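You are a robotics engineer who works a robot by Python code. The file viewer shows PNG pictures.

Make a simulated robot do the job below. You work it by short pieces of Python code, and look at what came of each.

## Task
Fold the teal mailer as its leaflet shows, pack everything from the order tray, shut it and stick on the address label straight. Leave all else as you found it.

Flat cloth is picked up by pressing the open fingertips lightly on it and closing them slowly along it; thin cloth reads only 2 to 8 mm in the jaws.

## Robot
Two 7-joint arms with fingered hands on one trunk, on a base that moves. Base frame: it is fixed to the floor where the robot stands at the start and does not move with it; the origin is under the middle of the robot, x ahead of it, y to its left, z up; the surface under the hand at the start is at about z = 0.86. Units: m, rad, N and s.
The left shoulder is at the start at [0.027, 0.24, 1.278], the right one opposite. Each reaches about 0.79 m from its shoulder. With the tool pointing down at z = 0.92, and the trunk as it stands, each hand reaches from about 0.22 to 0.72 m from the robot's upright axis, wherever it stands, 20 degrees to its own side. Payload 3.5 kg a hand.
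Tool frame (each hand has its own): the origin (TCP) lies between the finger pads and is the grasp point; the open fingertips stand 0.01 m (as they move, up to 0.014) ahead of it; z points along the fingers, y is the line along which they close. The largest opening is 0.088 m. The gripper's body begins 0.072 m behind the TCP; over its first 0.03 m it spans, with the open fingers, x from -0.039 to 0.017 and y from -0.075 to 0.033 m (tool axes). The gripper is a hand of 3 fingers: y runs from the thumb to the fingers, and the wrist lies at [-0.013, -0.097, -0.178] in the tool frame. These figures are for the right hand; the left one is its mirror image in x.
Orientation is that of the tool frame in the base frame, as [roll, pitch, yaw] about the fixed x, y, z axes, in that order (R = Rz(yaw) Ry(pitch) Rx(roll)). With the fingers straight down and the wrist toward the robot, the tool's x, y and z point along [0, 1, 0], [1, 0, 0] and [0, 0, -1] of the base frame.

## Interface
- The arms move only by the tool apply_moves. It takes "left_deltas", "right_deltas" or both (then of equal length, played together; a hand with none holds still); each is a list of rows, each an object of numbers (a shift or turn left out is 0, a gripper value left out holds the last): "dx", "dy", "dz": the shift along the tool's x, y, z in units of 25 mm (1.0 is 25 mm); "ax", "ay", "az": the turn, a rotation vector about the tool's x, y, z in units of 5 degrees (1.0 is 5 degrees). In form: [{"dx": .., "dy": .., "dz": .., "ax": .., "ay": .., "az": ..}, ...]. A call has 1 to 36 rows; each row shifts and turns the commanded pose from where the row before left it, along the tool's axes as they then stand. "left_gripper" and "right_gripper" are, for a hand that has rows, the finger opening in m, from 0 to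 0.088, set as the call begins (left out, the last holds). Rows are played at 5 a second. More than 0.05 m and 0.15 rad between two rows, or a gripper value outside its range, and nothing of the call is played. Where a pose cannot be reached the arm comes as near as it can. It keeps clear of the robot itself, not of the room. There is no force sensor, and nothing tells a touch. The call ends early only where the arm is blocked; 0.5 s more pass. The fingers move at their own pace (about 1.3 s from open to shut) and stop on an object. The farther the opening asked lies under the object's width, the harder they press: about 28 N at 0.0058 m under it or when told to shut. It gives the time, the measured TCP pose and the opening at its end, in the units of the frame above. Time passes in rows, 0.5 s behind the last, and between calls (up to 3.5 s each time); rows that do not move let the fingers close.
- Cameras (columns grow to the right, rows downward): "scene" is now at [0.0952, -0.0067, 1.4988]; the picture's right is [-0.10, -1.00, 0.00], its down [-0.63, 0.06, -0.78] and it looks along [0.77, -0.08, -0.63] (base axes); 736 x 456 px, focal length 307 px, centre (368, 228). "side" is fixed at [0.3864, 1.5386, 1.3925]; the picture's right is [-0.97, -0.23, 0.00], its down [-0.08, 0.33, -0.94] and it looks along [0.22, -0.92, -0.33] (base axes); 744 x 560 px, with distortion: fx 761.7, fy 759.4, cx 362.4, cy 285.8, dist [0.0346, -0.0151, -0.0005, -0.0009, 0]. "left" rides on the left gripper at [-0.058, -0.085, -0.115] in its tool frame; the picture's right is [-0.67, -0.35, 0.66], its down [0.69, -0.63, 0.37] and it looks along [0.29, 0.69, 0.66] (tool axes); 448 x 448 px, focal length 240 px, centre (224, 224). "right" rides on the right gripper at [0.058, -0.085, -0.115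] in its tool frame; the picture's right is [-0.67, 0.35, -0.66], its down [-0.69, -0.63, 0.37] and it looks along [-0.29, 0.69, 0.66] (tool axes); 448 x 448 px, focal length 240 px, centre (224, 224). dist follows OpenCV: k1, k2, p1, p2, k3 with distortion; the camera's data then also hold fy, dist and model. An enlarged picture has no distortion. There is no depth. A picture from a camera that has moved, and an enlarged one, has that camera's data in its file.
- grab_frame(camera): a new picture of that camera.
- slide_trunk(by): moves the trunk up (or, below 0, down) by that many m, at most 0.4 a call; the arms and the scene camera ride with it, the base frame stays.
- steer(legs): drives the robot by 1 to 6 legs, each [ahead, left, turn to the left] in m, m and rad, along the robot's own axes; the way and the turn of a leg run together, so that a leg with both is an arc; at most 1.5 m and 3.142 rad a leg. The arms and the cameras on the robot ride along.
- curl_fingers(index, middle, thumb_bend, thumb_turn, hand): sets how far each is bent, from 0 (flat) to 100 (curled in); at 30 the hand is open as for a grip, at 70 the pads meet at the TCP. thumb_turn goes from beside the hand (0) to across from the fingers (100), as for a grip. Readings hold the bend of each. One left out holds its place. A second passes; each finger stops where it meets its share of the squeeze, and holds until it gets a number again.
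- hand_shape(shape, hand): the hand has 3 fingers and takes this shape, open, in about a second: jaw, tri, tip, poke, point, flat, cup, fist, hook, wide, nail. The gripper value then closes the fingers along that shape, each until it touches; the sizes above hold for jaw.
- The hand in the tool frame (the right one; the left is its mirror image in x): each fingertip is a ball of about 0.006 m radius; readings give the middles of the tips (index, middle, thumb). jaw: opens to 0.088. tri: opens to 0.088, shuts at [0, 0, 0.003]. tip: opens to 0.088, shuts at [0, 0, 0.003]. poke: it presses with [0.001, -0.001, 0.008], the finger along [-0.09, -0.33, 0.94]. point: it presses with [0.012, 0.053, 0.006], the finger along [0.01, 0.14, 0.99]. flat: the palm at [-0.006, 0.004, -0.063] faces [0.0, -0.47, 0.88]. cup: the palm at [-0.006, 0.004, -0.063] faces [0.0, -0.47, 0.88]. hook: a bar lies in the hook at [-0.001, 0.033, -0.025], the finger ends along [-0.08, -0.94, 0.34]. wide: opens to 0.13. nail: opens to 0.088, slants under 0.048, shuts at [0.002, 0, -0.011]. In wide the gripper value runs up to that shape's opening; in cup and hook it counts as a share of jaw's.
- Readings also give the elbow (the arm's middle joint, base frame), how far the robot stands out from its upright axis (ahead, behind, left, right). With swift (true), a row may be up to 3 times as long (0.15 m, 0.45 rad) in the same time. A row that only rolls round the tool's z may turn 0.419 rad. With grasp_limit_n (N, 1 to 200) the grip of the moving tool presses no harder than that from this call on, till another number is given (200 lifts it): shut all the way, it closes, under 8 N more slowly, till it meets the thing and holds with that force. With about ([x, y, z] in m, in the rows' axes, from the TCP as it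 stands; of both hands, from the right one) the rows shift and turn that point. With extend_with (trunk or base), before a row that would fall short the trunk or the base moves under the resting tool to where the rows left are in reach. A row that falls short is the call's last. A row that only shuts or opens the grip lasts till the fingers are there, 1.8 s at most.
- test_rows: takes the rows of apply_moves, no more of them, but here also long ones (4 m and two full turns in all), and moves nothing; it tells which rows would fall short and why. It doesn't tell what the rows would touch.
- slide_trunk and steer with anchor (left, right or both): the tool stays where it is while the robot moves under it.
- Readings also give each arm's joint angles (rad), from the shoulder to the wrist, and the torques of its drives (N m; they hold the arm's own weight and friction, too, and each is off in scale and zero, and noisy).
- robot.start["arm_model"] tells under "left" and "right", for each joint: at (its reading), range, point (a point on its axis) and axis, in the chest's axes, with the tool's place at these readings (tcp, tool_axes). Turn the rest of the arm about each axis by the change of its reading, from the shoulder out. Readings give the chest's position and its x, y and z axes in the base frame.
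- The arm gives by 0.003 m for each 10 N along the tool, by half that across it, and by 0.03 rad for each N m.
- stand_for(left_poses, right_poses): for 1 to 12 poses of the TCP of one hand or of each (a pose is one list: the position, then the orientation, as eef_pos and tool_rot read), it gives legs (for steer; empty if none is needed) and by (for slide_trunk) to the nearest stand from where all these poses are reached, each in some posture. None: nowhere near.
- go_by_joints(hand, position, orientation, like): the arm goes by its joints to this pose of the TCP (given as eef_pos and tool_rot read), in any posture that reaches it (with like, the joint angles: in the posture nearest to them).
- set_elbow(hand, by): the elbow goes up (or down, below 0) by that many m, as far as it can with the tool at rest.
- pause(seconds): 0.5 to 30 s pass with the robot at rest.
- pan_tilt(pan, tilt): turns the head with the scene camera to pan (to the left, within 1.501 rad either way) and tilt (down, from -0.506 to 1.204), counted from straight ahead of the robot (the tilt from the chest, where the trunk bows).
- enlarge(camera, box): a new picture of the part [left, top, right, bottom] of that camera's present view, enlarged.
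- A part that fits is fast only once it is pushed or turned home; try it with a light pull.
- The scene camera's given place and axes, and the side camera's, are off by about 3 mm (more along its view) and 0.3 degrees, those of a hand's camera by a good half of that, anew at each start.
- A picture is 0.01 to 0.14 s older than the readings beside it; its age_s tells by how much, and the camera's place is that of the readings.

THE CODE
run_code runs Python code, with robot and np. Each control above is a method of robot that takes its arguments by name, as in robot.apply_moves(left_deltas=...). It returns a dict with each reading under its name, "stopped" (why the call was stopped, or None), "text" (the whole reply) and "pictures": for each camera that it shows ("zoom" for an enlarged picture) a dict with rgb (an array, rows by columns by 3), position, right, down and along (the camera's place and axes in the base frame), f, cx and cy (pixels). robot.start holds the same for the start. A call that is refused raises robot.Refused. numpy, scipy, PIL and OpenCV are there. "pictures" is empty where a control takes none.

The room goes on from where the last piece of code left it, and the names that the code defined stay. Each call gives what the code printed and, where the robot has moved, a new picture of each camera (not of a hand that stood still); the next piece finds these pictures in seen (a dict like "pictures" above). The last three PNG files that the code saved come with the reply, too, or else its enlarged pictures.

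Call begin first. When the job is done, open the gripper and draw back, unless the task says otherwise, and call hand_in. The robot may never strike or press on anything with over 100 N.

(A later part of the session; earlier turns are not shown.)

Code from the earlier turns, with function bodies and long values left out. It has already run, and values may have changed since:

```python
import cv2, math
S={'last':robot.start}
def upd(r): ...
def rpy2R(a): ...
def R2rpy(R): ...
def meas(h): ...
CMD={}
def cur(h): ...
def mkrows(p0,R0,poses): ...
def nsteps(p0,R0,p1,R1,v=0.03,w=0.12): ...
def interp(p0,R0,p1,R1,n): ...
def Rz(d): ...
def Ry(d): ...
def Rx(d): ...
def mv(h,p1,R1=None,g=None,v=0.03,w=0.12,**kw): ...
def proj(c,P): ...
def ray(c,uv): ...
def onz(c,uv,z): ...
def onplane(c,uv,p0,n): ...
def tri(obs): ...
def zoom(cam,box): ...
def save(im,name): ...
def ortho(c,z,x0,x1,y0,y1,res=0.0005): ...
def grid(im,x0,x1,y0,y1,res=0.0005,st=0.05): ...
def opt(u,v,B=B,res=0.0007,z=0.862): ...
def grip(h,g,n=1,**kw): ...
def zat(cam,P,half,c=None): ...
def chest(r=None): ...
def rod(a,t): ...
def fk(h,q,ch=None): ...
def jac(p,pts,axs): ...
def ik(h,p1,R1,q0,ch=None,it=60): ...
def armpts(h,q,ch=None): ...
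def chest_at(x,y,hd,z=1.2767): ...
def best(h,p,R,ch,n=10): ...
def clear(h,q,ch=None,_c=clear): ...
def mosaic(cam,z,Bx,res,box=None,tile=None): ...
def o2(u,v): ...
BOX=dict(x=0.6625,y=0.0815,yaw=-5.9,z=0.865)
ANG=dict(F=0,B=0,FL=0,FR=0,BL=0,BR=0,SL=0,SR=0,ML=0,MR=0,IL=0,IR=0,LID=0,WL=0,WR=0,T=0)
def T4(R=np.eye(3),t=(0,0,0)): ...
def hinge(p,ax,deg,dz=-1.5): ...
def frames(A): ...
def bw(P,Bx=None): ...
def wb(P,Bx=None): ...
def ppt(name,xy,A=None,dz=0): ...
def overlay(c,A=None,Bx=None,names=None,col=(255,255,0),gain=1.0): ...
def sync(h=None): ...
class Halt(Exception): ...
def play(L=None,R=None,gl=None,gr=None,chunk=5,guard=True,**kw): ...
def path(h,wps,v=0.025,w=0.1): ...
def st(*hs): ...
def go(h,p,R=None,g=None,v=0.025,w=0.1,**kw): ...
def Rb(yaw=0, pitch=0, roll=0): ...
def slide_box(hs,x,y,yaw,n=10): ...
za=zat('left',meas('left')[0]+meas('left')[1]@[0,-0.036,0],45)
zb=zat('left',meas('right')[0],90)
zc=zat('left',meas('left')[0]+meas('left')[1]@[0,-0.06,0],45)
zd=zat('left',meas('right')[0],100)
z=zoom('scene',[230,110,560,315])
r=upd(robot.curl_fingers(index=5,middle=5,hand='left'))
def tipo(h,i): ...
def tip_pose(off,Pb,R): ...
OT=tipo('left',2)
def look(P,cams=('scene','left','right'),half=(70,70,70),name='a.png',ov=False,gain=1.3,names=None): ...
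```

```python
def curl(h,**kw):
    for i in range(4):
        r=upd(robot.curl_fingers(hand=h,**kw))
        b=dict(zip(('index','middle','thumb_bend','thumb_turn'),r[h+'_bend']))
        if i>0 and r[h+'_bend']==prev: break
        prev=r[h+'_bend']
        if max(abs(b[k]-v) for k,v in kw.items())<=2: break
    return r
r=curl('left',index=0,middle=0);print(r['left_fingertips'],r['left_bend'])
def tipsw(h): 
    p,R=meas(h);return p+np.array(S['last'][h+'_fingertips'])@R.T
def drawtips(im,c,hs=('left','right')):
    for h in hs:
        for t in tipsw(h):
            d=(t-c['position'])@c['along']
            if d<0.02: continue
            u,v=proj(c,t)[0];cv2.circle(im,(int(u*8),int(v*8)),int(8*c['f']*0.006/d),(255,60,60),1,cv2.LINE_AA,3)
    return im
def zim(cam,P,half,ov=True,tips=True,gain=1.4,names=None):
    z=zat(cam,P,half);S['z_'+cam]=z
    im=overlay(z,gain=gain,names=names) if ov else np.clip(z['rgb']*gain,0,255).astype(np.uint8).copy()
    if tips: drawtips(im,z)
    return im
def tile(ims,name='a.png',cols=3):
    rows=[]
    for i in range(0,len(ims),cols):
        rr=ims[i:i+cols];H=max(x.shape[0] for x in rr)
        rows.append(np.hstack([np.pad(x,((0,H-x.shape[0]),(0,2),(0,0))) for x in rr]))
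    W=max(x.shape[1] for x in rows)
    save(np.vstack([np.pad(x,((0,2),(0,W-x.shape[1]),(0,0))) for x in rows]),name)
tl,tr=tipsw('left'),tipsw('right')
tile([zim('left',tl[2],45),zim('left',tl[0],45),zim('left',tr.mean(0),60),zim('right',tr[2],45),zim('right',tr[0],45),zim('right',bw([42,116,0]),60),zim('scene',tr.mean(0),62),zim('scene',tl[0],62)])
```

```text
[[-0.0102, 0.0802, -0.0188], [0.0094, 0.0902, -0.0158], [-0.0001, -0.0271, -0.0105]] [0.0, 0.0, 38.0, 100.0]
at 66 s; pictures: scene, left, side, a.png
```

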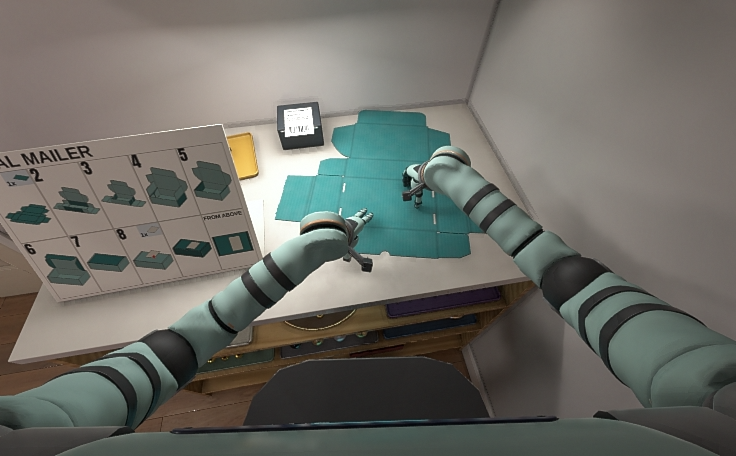

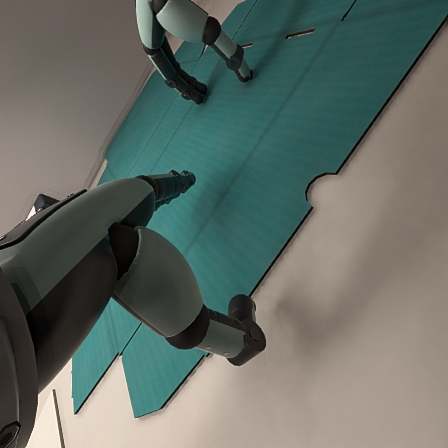

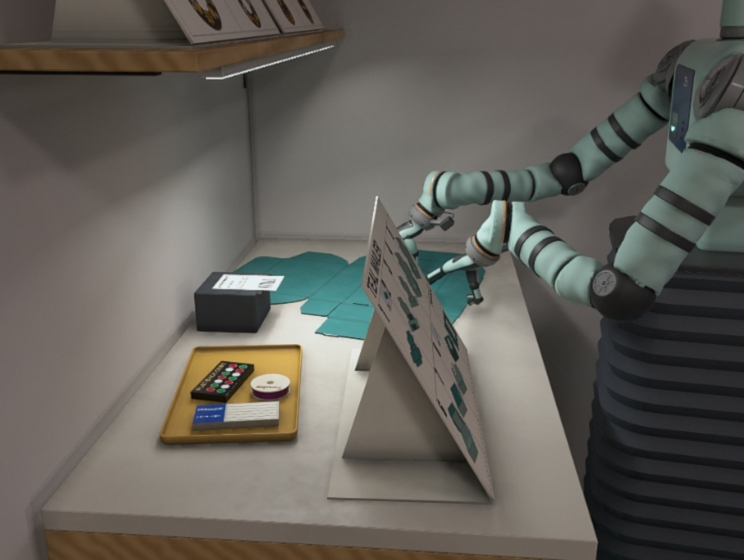

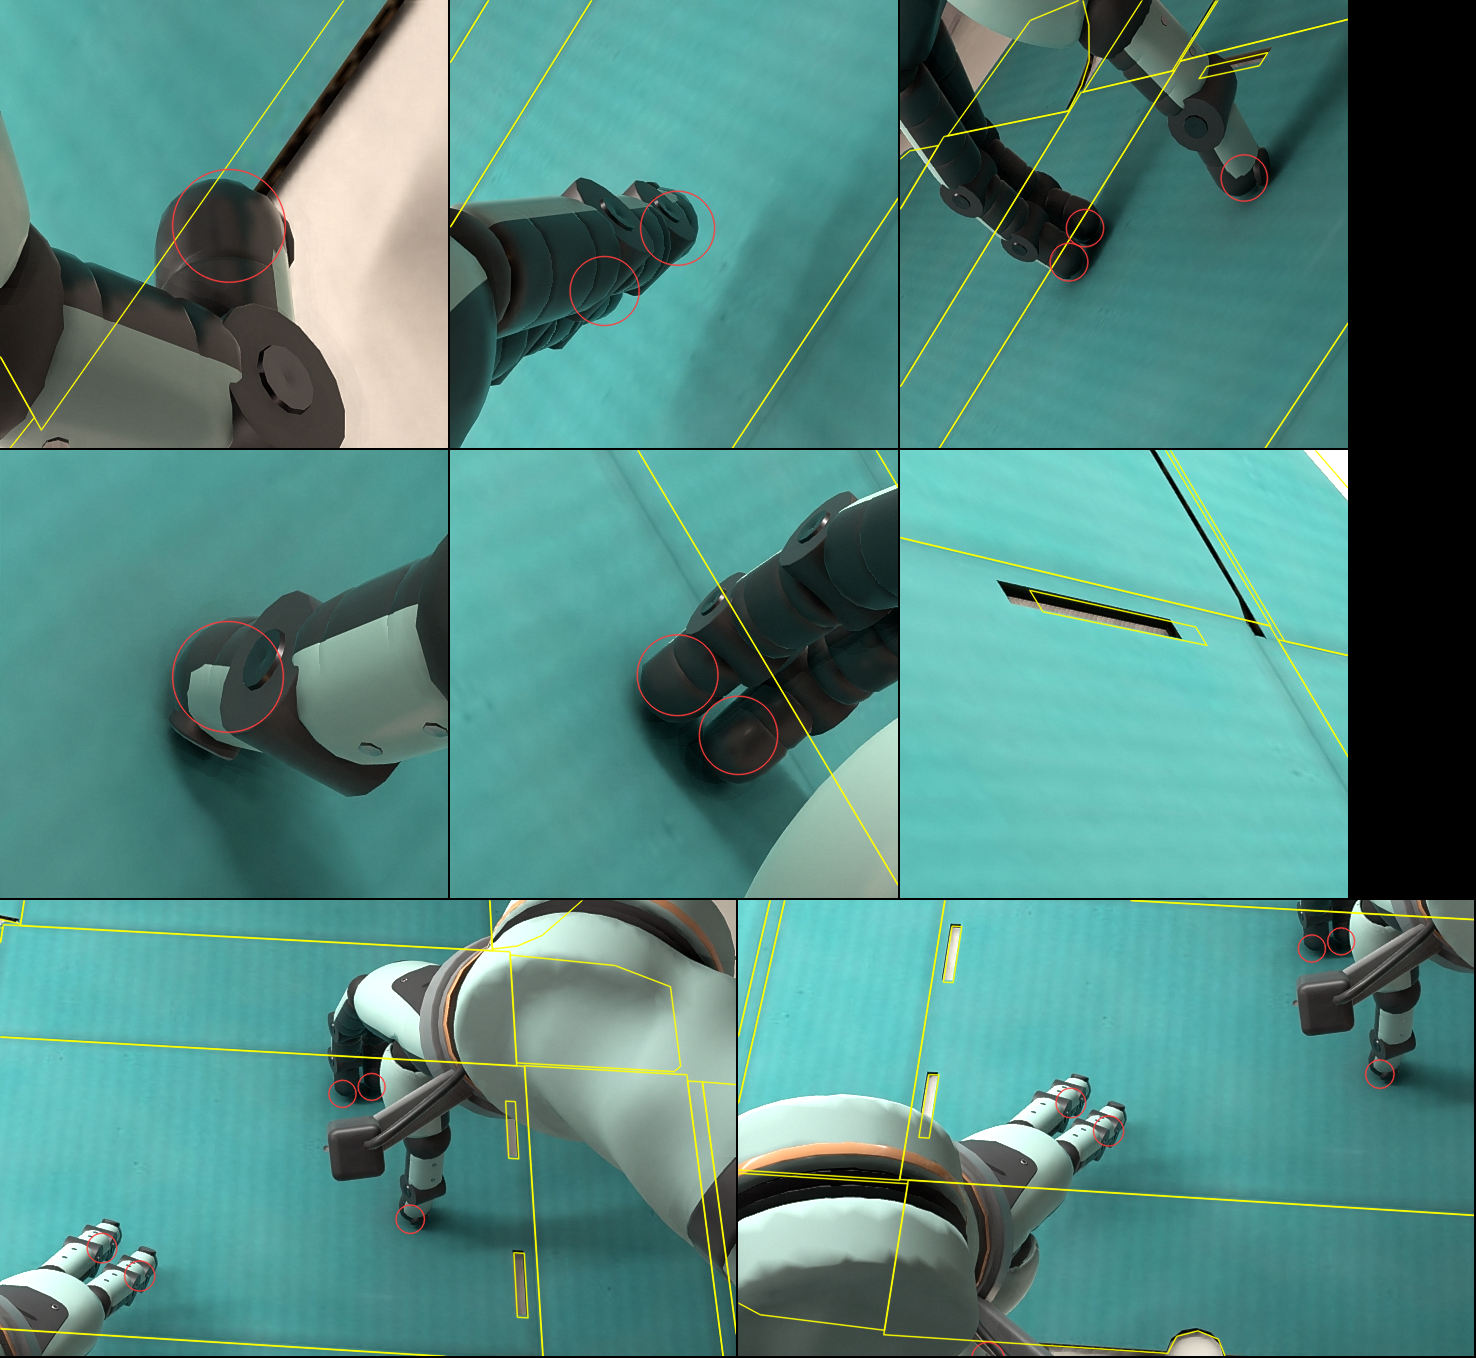

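```python
OFF={'scene':np.array([-0.004,0.0,0.0])}
def fixc(cam,c):
    c=dict(c)
    if cam in OFF: c['position']=c['position']+OFF[cam]
    return c
def zoom(cam,box): return fixc(cam,robot.enlarge(camera=cam,box=[int(b) for b in box])['pictures']['zoom'])
def grab(cam): return fixc(cam,robot.grab_frame(camera=cam)['pictures'][cam])
BOX.update(x=0.6582,y=0.0818)
RW=Rb(-15)
for z in (8,6,4,3):
    r=play(L=path('left',[tip_pose(OT,[-166,75,z],RW)]));print(z,r['left_joint torques']);st('left')
ims=[zim('left',tipsw('left')[2],60,ov=False,tips=False)]
for x in (-160,-156,-154,-152):
    r=play(L=path('left',[tip_pose(OT,[x,75,3],RW)]));print(x,r['left_joint torques']);st('left')
ims.append(zim('left',tipsw('left')[2],60,ov=False,tips=False))
r=play(L=path('left',[tip_pose(OT,[-152,75,8],RW),tip_pose(OT,[-151,75,16],RW)],v=0.003));st('left')
ims.append(zim('left',tipsw('left')[2],60,ov=False,tips=False))
tile(ims)
```

```text
8 [8.34, -0.78, 3.21, 3.95, -0.08, 0.2, 0.07]
left box [-139.4   69.1   -1.4] m-cmd [0.5 1.  1.1] rot [-0.  -0.4 -0.2] w 0.0942 [0.0, 0.0, 38.0, 100.0] tips [[-64.8, 38.3, 17.9], [-52.2, 55.2, 13.4], [-167.9, 76.6, 9.5]] wall 0.408 leaf 0.149
6 [7.76, 0.08, 2.78, 4.16, -0.15, 0.15, 0.1]
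left box [-140.8   70.1   -3.1] m-cmd [-0.7  2.1  1.4] rot [-0.1 -0.2 -0.1] w 0.0943 [0.0, 0.0, 38.0, 100.0] tips [[-66.0, 39.4, 16.1], [-51.7, 55.1, 14.3], [-169.1, 77.5, 7.9]] wall 0.408 leaf 0.149
4 [8.04, -0.99, 2.87, 4.17, -0.16, 0.22, 0.1]
left box [-139.8   68.4   -5.7] m-cmd [0.1 0.3 0.8] rot [ 0.  -0.3 -0.1] w 0.0943 [0.0, 0.0, 38.0, 100.0] tips [[-64.9, 38.1, 14.2], [-51.8, 54.0, 12.1], [-168.2, 75.8, 5.3]] wall 0.409 leaf 0.146
3 [7.89, -0.7, 3.08, 4.24, -0.18, 0.21, 0.17]
left box [-141.8   69.1   -7. ] m-cmd [-1.8  1.2  0.5] rot [ 0.1 -0.3 -0.2] w 0.0946 [0.0, 0.0, 38.0, 100.0] tips [[-66.9, 38.6, 12.9], [-53.8, 54.5, 10.8], [-170.1, 76.6, 4.0]] wall 0.41 leaf 0.146
-160 [8.43, -0.65, 3.01, 4.4, -0.14, 0.24, 0.07]
left box [-134.4   69.5   -8.1] m-cmd [-0.4  1.4 -0.6] rot [ 0.  -0.2 -0.2] w 0.095 [0.0, 0.0, 38.0, 100.0] tips [[-58.1, 38.8, 11.3], [-46.3, 54.9, 9.5], [-162.7, 76.9, 2.9]] wall 0.407 leaf 0.143
-156 [8.43, -1.0, 3.2, 4.11, -0.2, 0.11, 0.04]
left box [-130.2   68.3   -8.7] m-cmd [-0.4  0.2 -1.2] rot [-0.  -0.3 -0.2] w 0.0953 [0.0, 0.0, 38.0, 100.0] tips [[-54.0, 37.6, 10.9], [-42.2, 53.7, 9.1], [-158.6, 75.8, 2.3]] wall 0.406 leaf 0.141
-154 [8.75, 0.11, 3.37, 4.22, -0.21, 0.2, 0.07]
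left box [-127.5   69.2   -6.8] m-cmd [0.4 1.  0.7] rot [-0.  -0.3 -0.2] w 0.0955 [0.0, 0.0, 38.0, 100.0] tips [[-52.6, 39.6, 14.3], [-39.5, 54.6, 11.0], [-155.9, 76.6, 4.2]] wall 0.406 leaf 0.139
-152 [9.24, -0.77, 3.02, 4.13, -0.39, 0.23, 0.1]
left box [-127.6   69.4   -6.8] m-cmd [-1.7  1.4  0.7] rot [-0.  -0.3 -0.2] w 0.0963 [0.0, 0.0, 38.0, 100.0] tips [[-52.7, 39.8, 14.3], [-39.6, 54.8, 11.0], [-156.0, 76.3, 3.9]] wall 0.406 leaf 0.139
left box [-126.1   69.6    6.2] m-cmd [-1.2  1.6  0.7] rot [-0.  -0.3 -0.2] w 0.0957 [0.0, 0.0, 38.0, 100.0] tips [[-51.2, 40.1, 27.3], [-38.1, 55.1, 24.0], [-154.5, 76.6, 16.9]] wall 0.405 leaf 0.143
at 72 s; pictures: scene, left, side, a.png
```

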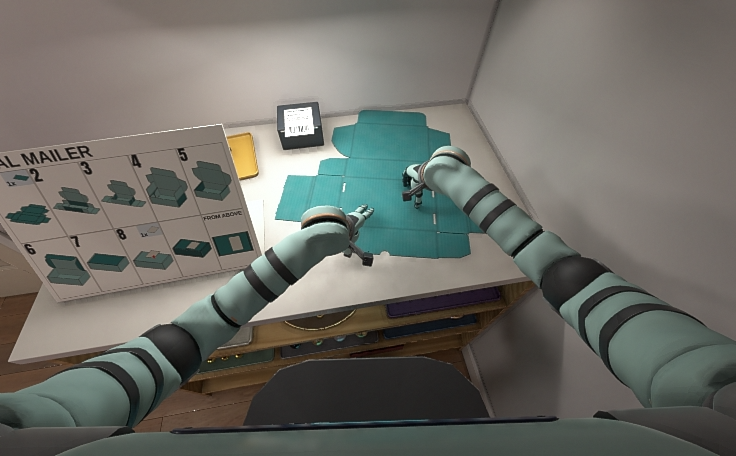

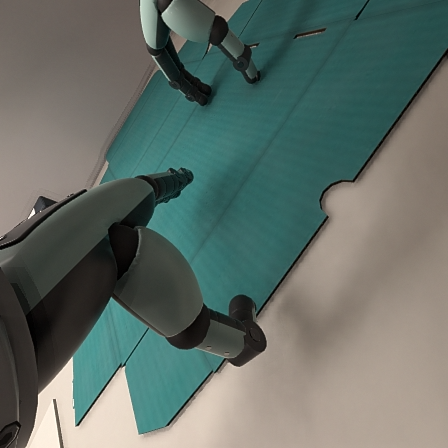

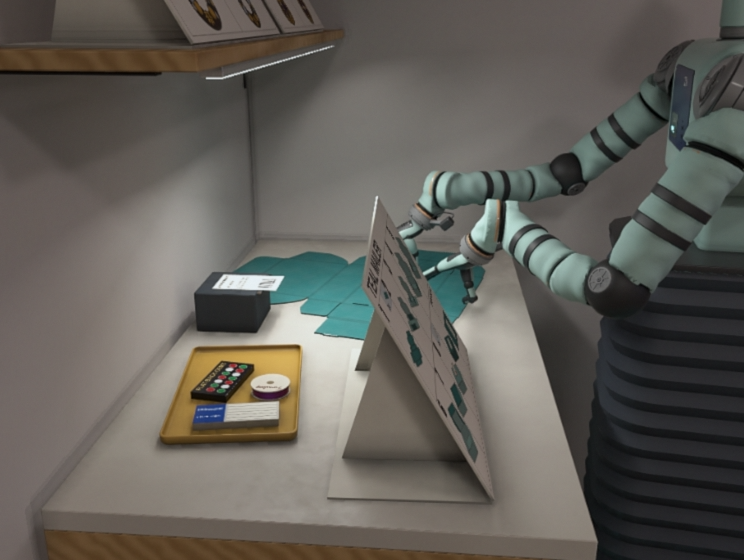

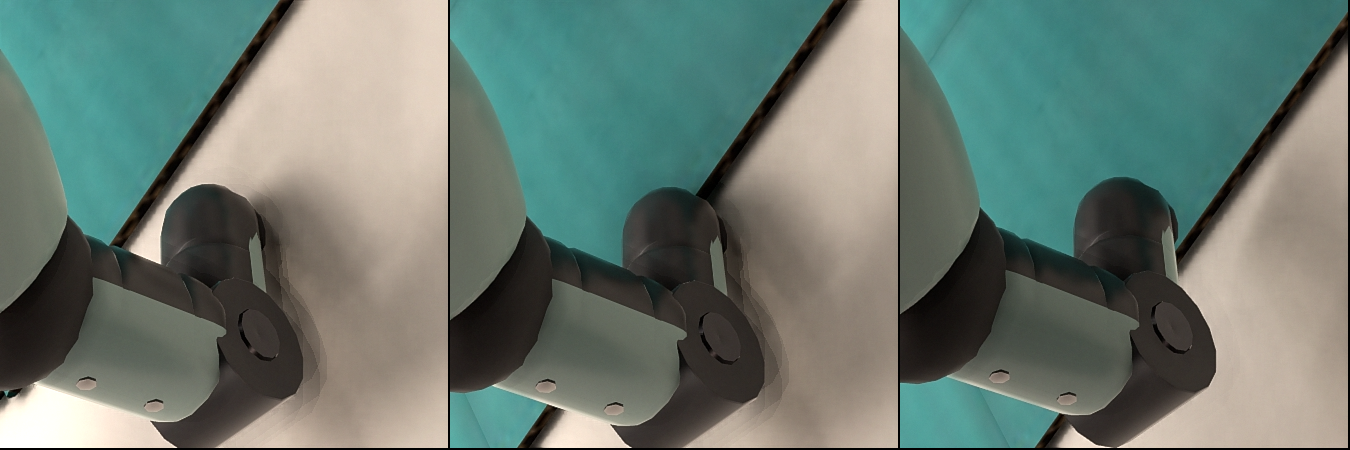

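```python
def force(h,r=None):
    r=r or S['last'];p,R,pts,axs=fk(h,r[h+'_joint angles']);return np.array(r[h+'_joint torques']),jac(p,pts,axs)
play(L=path('left',[tip_pose(OT,[-164,75,14],RW),tip_pose(OT,[-164,75,4],RW)]))
for z in (3,2,1,0,-1):
    r=play(L=path('left',[tip_pose(OT,[-164,75,z],RW)]));print(z,r['left_joint torques'],r['left_fingertips'][2]);st('left')
ims=[zim('left',tipsw('left')[2],45,ov=False,tips=False),zim('right',bw([-100,75,0]),200,ov=False,tips=False)]
tile(ims)
```

```text
3 [8.39, -1.13, 3.12, 3.35, -0.08, 0.18, 0.04] [-0.0007, -0.0291, -0.0111]
left box [-139.8   69.2   -7.5] m-cmd [-1.8  1.3 -0. ] rot [-0.  -0.3 -0.2] w 0.0958 [0.0, 0.0, 38.0, 100.0] tips [[-64.9, 39.7, 13.6], [-51.8, 54.6, 10.3], [-168.1, 76.1, 3.5]] wall 0.408 leaf 0.146
2 [6.8, -0.31, 2.28, 3.3, 0.0, -0.02, 0.09] [-0.0007, -0.0291, -0.0111]
left box [-139.4   69.    -7.6] m-cmd [-1.5  1.1  0.9] rot [-0.  -0.3 -0.2] w 0.0957 [0.0, 0.0, 38.0, 100.0] tips [[-64.6, 39.5, 13.5], [-51.5, 54.5, 10.2], [-167.8, 76.0, 3.4]] wall 0.409 leaf 0.146
1 [6.9, -0.24, 2.32, 2.25, 0.03, -0.06, 0.07] [-0.0007, -0.0291, -0.0111]
left box [-139.3   68.8   -7.8] m-cmd [-1.4  0.9  1.7] rot [ 0.1 -0.2 -0.2] w 0.0958 [0.0, 0.0, 38.0, 100.0] tips [[-64.4, 39.2, 13.1], [-51.3, 54.2, 9.9], [-167.6, 75.8, 3.2]] wall 0.408 leaf 0.146
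0 [5.97, -0.26, 1.5, 2.58, 0.05, -0.04, 0.11] [-0.0007, -0.0291, -0.0111]
left box [-139.9   68.3   -7.4] m-cmd [-2.   0.4  3.1] rot [ 0.1 -0.2 -0.2] w 0.0958 [0.0, 0.0, 38.0, 100.0] tips [[-65.0, 38.7, 13.5], [-51.9, 53.7, 10.3], [-168.2, 75.2, 3.6]] wall 0.407 leaf 0.147
-1 [5.45, 0.04, 1.93, 1.41, 0.07, -0.26, -0.05] [-0.0002, -0.0283, -0.0117]
left box [-140.3   68.4   -7.6] m-cmd [-2.4  0.6  3.9] rot [ 0.  -0.2 -0.3] w 0.0957 [0.0, 0.0, 38.0, 100.0] tips [[-65.4, 38.7, 13.3], [-52.3, 53.7, 10.0], [-167.7, 75.7, 4.0]] wall 0.407 leaf 0.147
at 76 s; pictures: scene, left, side, a.png
```

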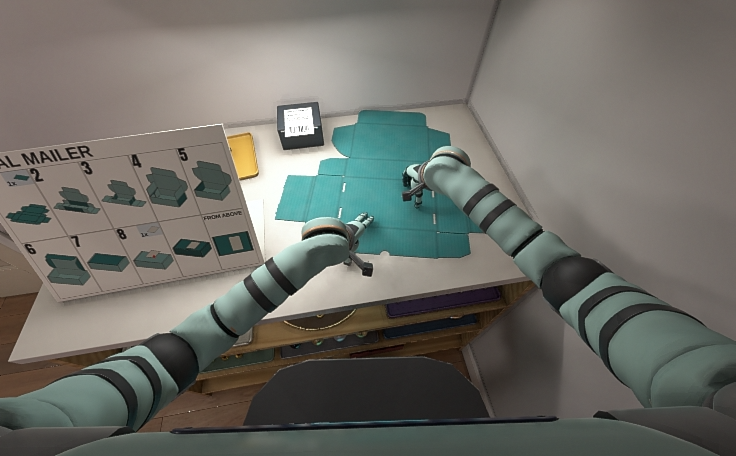

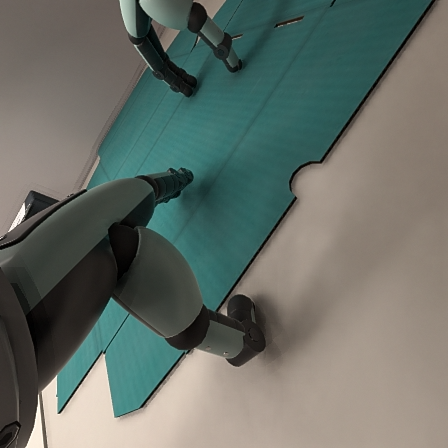

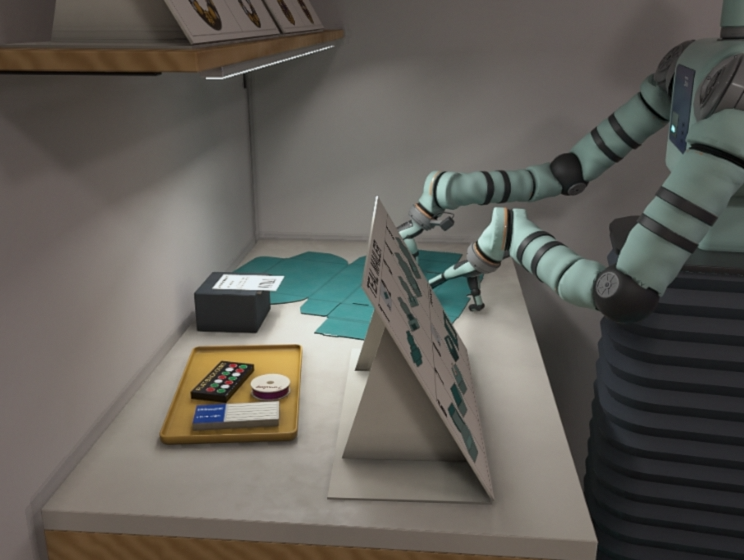

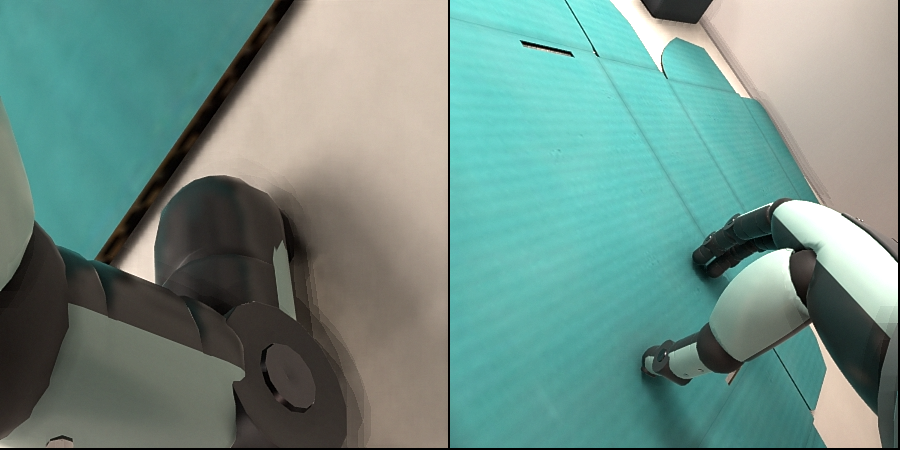

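```python
OT=tipo('left',2)
play(R=path('right',[(bw([20,-60,4.5]),None)]))
ims=[]
for x in (-160,-156,-153,-151,-149):
    r=play(L=path('left',[tip_pose(OT,[x,75,2],RW)]));print(x,r['left_joint torques'],r['left_fingertips'][2]);st('left')
ims.append(zim('left',tipsw('left')[2],60,ov=True,tips=False))
r=play(L=path('left',[tip_pose(OT,[-148.5,75,8],RW)],v=0.002));st('left')
ims.append(zim('left',tipsw('left')[2],60,ov=True,tips=False))
r=play(L=path('left',[tip_pose(OT,[-147.5,75,15],RW)],v=0.002));st('left')
ims.append(zim('left',tipsw('left')[2],60,ov=True,tips=False))
tile(ims)
```

```text
-160 [6.61, 0.58, 2.55, 2.77, -0.34, 0.16, 0.06] [0.0004, -0.0289, -0.011]
left box [-135.7   69.6   -7.3] m-cmd [-2.9  2.1  2.4] rot [-0.1 -0.1 -0.3] w 0.0961 [0.0, 0.0, 38.0, 100.0] tips [[-60.8, 39.9, 13.5], [-47.7, 54.9, 10.2], [-163.5, 77.6, 3.7]] wall 0.406 leaf 0.144
-156 [7.66, 0.15, 2.53, 2.01, -0.29, -0.15, 0.02] [-0.0002, -0.0285, -0.0107]
left box [-130.8   69.2   -8. ] m-cmd [-2.   1.6  1.7] rot [-0.1  0.1 -0.2] w 0.0961 [0.0, 0.0, 38.0, 100.0] tips [[-55.8, 39.6, 12.6], [-42.7, 54.6, 9.2], [-158.3, 76.5, 2.7]] wall 0.405 leaf 0.141
-153 [7.95, 0.91, 3.08, 2.33, -0.29, 0.1, -0.01] [-0.0002, -0.0285, -0.0107]
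left box [-128.1   68.9   -7.9] m-cmd [-2.3  1.3  1.8] rot [-0.1  0.1 -0.2] w 0.0967 [0.0, 0.0, 38.0, 100.0] tips [[-53.1, 39.3, 12.7], [-40.0, 54.3, 9.3], [-155.6, 76.2, 2.8]] wall 0.403 leaf 0.14
-151 [8.81, 0.27, 3.57, 1.93, -0.52, 0.22, 0.02] [-0.0003, -0.0297, -0.0113]
left box [-125.4   68.9   -7.6] m-cmd [-1.7  1.2  2.1] rot [-0.1  0.1 -0.2] w 0.0969 [0.0, 0.0, 38.0, 100.0] tips [[-50.5, 39.3, 13.0], [-37.4, 54.3, 9.6], [-154.2, 76.4, 3.7]] wall 0.403 leaf 0.139
-149 [9.19, 0.08, 3.26, 1.71, -0.74, 0.42, 0.07] [-0.0006, -0.0302, -0.0108]
left box [-125.6   69.    -7. ] m-cmd [-3.8  1.5  2.7] rot [-0.1  0.1 -0.2] w 0.0978 [0.0, 0.0, 38.0, 100.0] tips [[-50.6, 39.4, 13.6], [-37.5, 54.3, 10.2], [-154.8, 76.3, 3.8]] wall 0.405 leaf 0.138
left box [-125.    68.    -3.5] m-cmd [-3.8  0.5  0.2] rot [-0.2 -0.  -0.2] w 0.0981 [0.0, 0.0, 38.0, 100.0] tips [[-50.0, 38.5, 17.4], [-36.9, 53.4, 14.0], [-155.3, 74.9, 6.5]] wall 0.404 leaf 0.141
left box [-123.9   68.9    2. ] m-cmd [-3.7  1.4 -1.3] rot [-0.2  0.  -0.1] w 0.0982 [0.0, 0.0, 38.0, 100.0] tips [[-48.9, 39.6, 22.8], [-35.8, 54.6, 19.4], [-154.3, 75.7, 12.0]] wall 0.404 leaf 0.141
at 82 s; pictures: scene, right, left, side, a.png
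```

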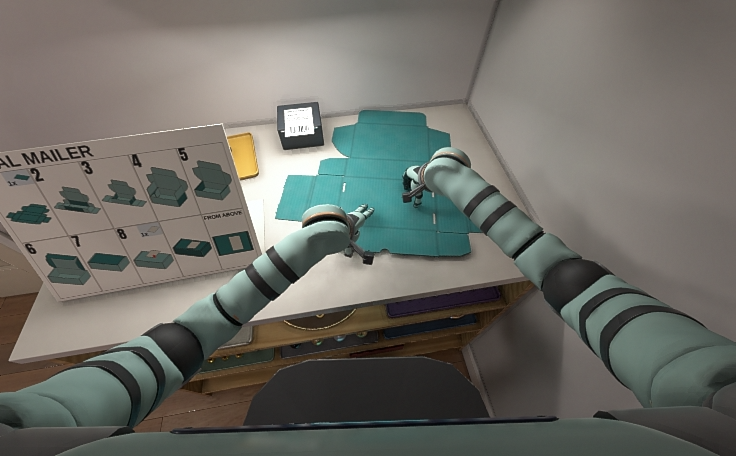

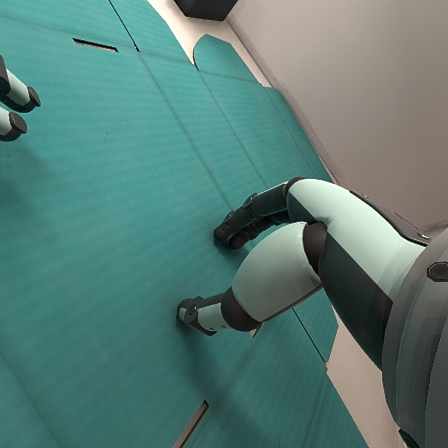

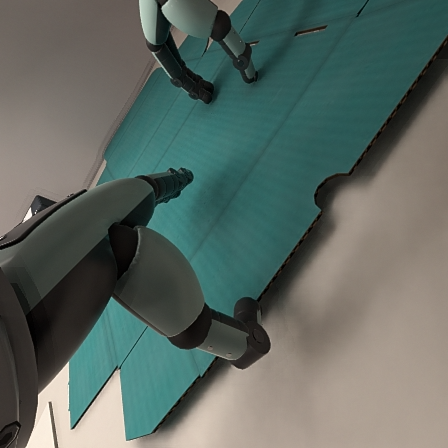

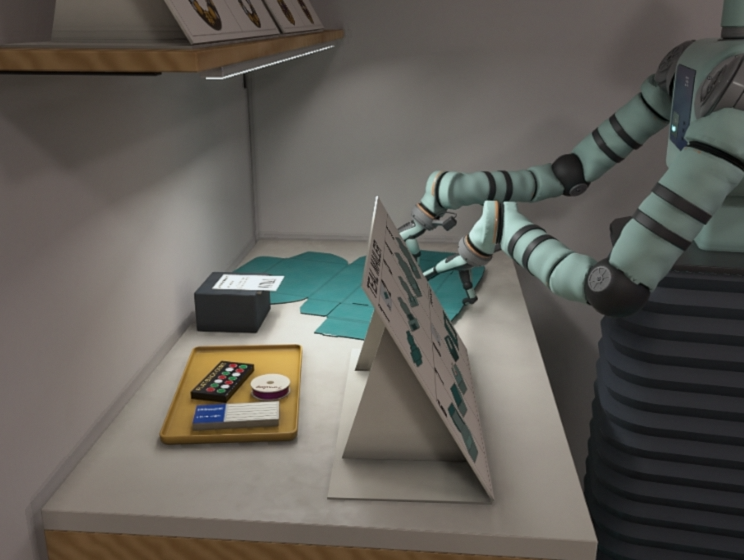

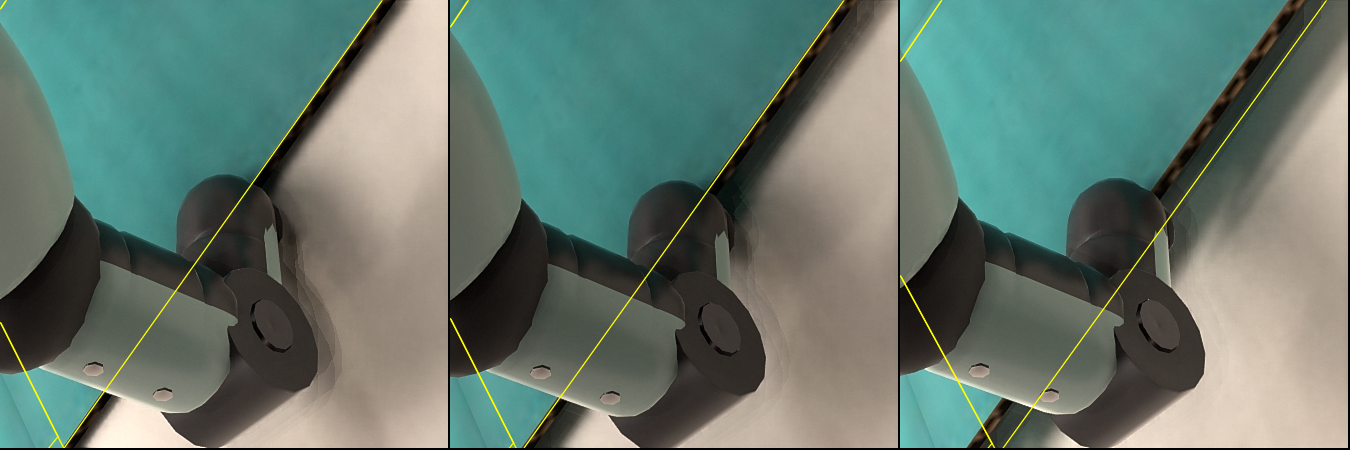

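```python
def arcF(r,a,Y=75): return [-79.7-r*np.cos(np.radians(a)),Y,-1.5+r*np.sin(np.radians(a))]
r=play(L=[tip_pose(OT,arcF(71,a),RW) for a in np.arange(16,31,3)]);st('left');print(r['left_joint torques'])
ims=[zim('left',tipsw('left')[2],90,ov=False,tips=False)]
r=play(L=[tip_pose(OT,arcF(71,a),RW) for a in np.arange(31,47,3)]);st();print(r['left_joint torques'])
ims.append(zim('left',tipsw('left')[2],90,ov=False,tips=False))
ANG['F']=45
ims.append(zim('scene',bw([-100,0,0]),120))
tile(ims)
```

```text
left box [-117.2   69.4   21.2] m-cmd [-2.   1.8  1.1] rot [-0.  -0.1 -0.3] w 0.0958 [0.0, 0.0, 38.0, 100.0] tips [[-42.3, 39.7, 42.0], [-29.2, 54.7, 38.7], [-145.3, 76.6, 32.5]] wall 0.403 leaf 0.142
[9.2, -0.91, 3.04, 4.08, -0.13, 0.18, 0.09]
left box [-102.    70.3   38.3] m-cmd [-0.1  2.4  0.4] rot [-0.  -0.1 -0.3] w 0.0958 [0.0, 0.0, 38.0, 100.0] tips [[-27.1, 40.6, 59.1], [-14.0, 55.6, 55.8], [-130.1, 77.5, 49.6]] wall 0.4 leaf 0.139
right box [ 19.2 -57.9   8.2] m-cmd [-0.6  2.1  3.7] rot [ 0.2 -0.2 -0.1] w 0.0533 [44.0, 44.0, 48.0, 100.0] tips [[49.6, -41.8, 5.1], [55.1, -54.6, 5.8], [-11.2, -68.7, 5.8]] wall 0.09 leaf 0.298
[9.91, -0.53, 3.51, 3.79, -0.15, 0.19, 0.09]
at 85 s; pictures: scene, right, left, side, a.png
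```

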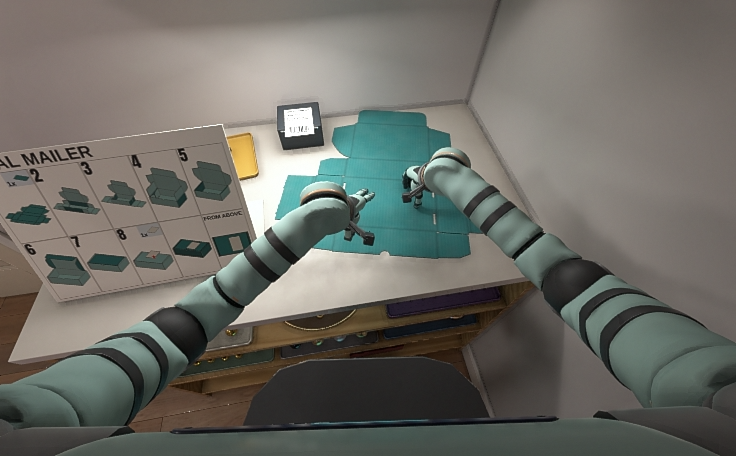

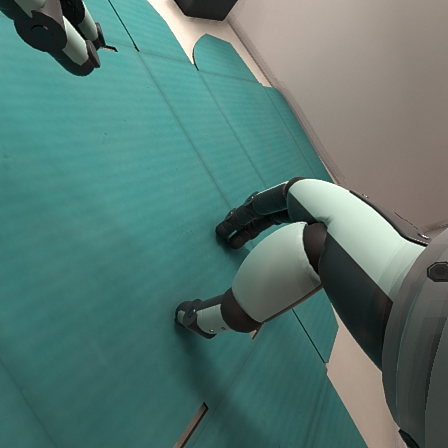

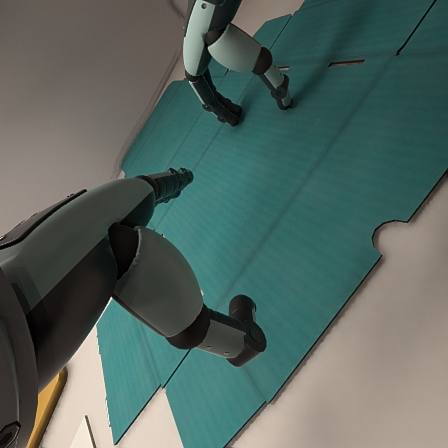

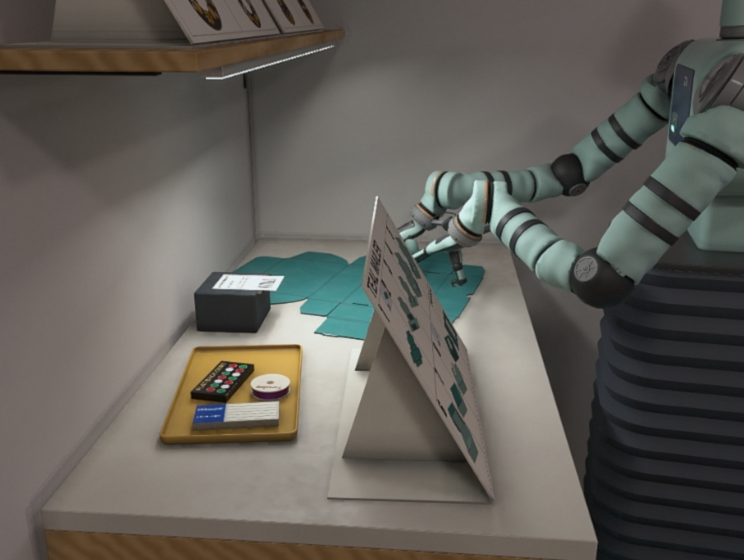

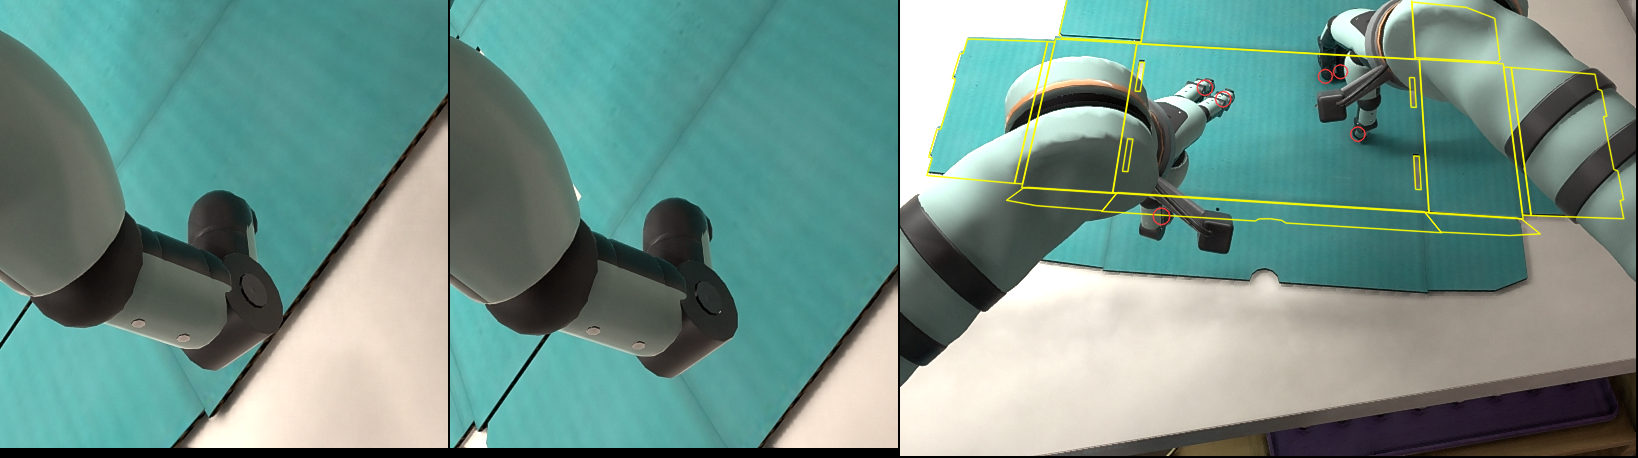

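```python
ANG['F']=0
r=play(L=path('left',[tip_pose(OT,[-170,75,45],RW),tip_pose(OT,[-168,75,6],RW)]))
st('left')
ims=[zim('left',bw([-152,50,0]),50,ov=True,tips=False),zim('left',bw([-152,-50,0]),50,ov=True,tips=False),zim('left',bw([-80,30,0]),70,ov=True,tips=False),zim('side',bw([-152,-150,0]),62,ov=True,tips=False),zim('scene',bw([-152,-100,0]),62,ov=True,tips=False)]
tile(ims)
```

```text
left box [-141.8   67.7   -5.5] m-cmd [-1.2 -0.1  0.2] rot [ 0.  -0.1 -0.3] w 0.0958 [0.0, 0.0, 38.0, 100.0] tips [[-66.9, 38.0, 15.3], [-53.8, 52.9, 12.1], [-169.9, 74.8, 5.8]] wall 0.409 leaf 0.147
at 86 s; pictures: scene, left, side, a.png
```

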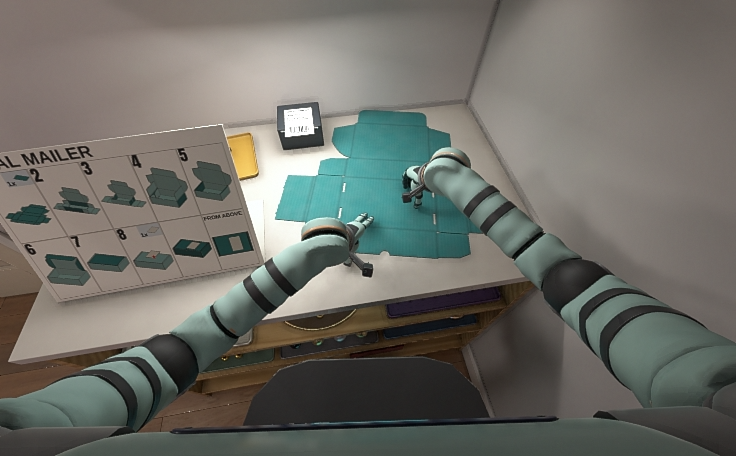

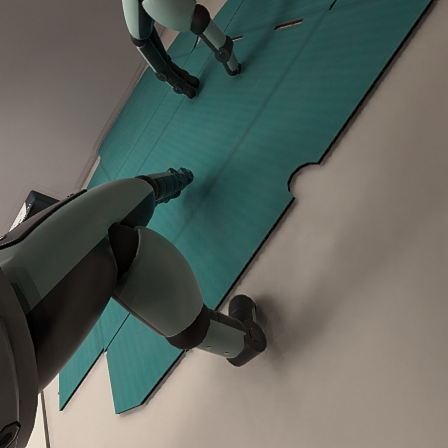

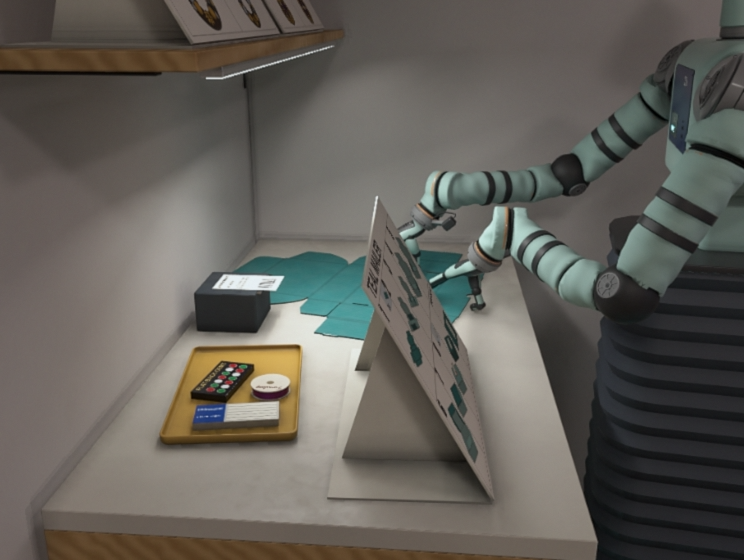

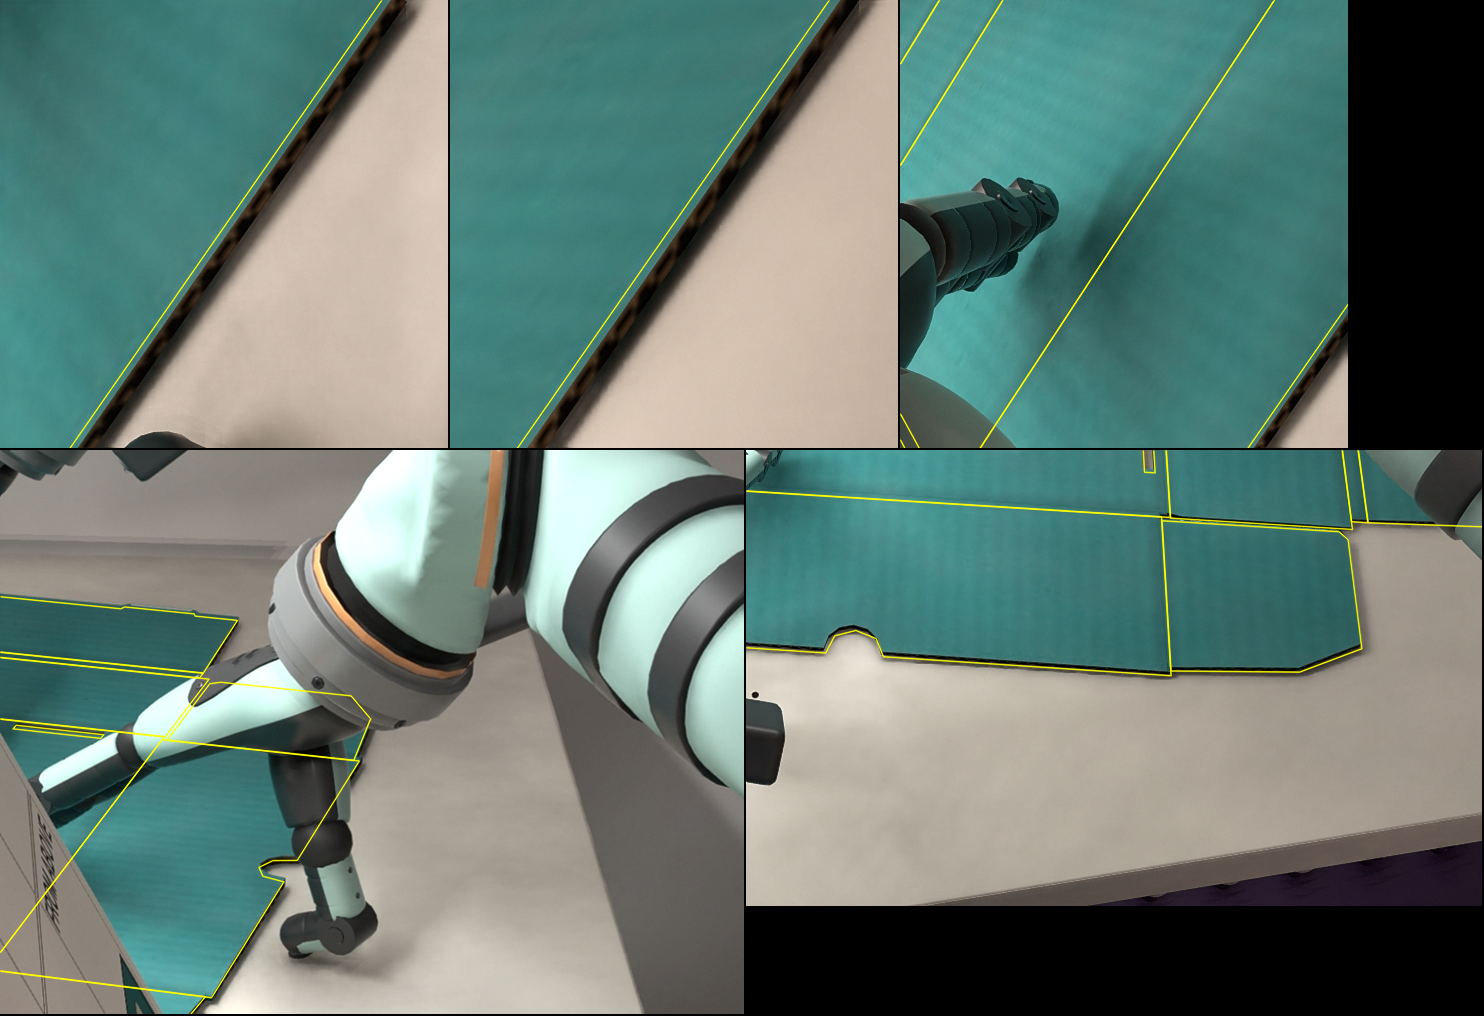

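```python
RW=Rb(0);OT=np.array([-0.0005,-0.029,-0.011])
def crop(cam,P,half=62,px=300,gain=1.5):
    z=zat(cam,P,half);u,v=proj(z,P)[0];H,W=z['rgb'].shape[:2]
    a=int(min(max(u-px/2,0),W-px));b=int(min(max(v-px/2,0),H-px))
    return np.clip(z['rgb'][b:b+px,a:a+px]*gain,0,255).astype(np.uint8)
Y=70
play(L=path('left',[tip_pose(OT,[-164,Y,6],RW),tip_pose(OT,[-163,Y,2],RW)]))
play(L=path('left',[tip_pose(OT,[-149,Y,2],RW)],v=0.003))
ims=[crop('side',tipsw('left')[2])];st('left')
for a in (8,12,16,20,24):
    r=play(L=path('left',[tip_pose(OT,arcF(68,a,Y),RW)],v=0.003));t=wb(tipsw('left')[2])
    print(a,t.round(1),np.hypot(t[0]+79.7,t[2]+1.5).round(1),r['left_joint torques'])
    ims.append(crop('side',tipsw('left')[2]))
tile(ims)
```

```text
left box [-124.    70.8   -6.1] m-cmd [-4.   0.7  2.9] rot [-0.3  0.2 -0.3] w 0.0983 [0.0, 0.0, 38.0, 100.0] tips [[-43.9, 61.7, 14.4], [-35.1, 79.5, 11.0], [-154.9, 71.4, 5.3]] wall 0.38 leaf 0.15
8 [-153.8   71.8    6. ] 74.5 [12.5, -1.13, 5.3, 4.6, -1.42, 0.46, 0.19]
12 [-153.4   72.7   11.8] 74.9 [12.66, -0.84, 5.18, 4.68, -1.5, 0.45, 0.25]
16 [-153.4   71.2   16.2] 75.8 [12.42, -1.09, 5.27, 4.81, -1.54, 0.43, 0.21]
20 [-151.8   72.1   19.9] 75.2 [13.44, -0.93, 5.55, 4.65, -1.73, 0.47, 0.2]
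24 [-150.8   70.3   23.5] 75.3 [14.46, 0.11, 6.04, 4.29, -1.79, 0.7, 0.34]
at 93 s; pictures: scene, left, side, a.png
```

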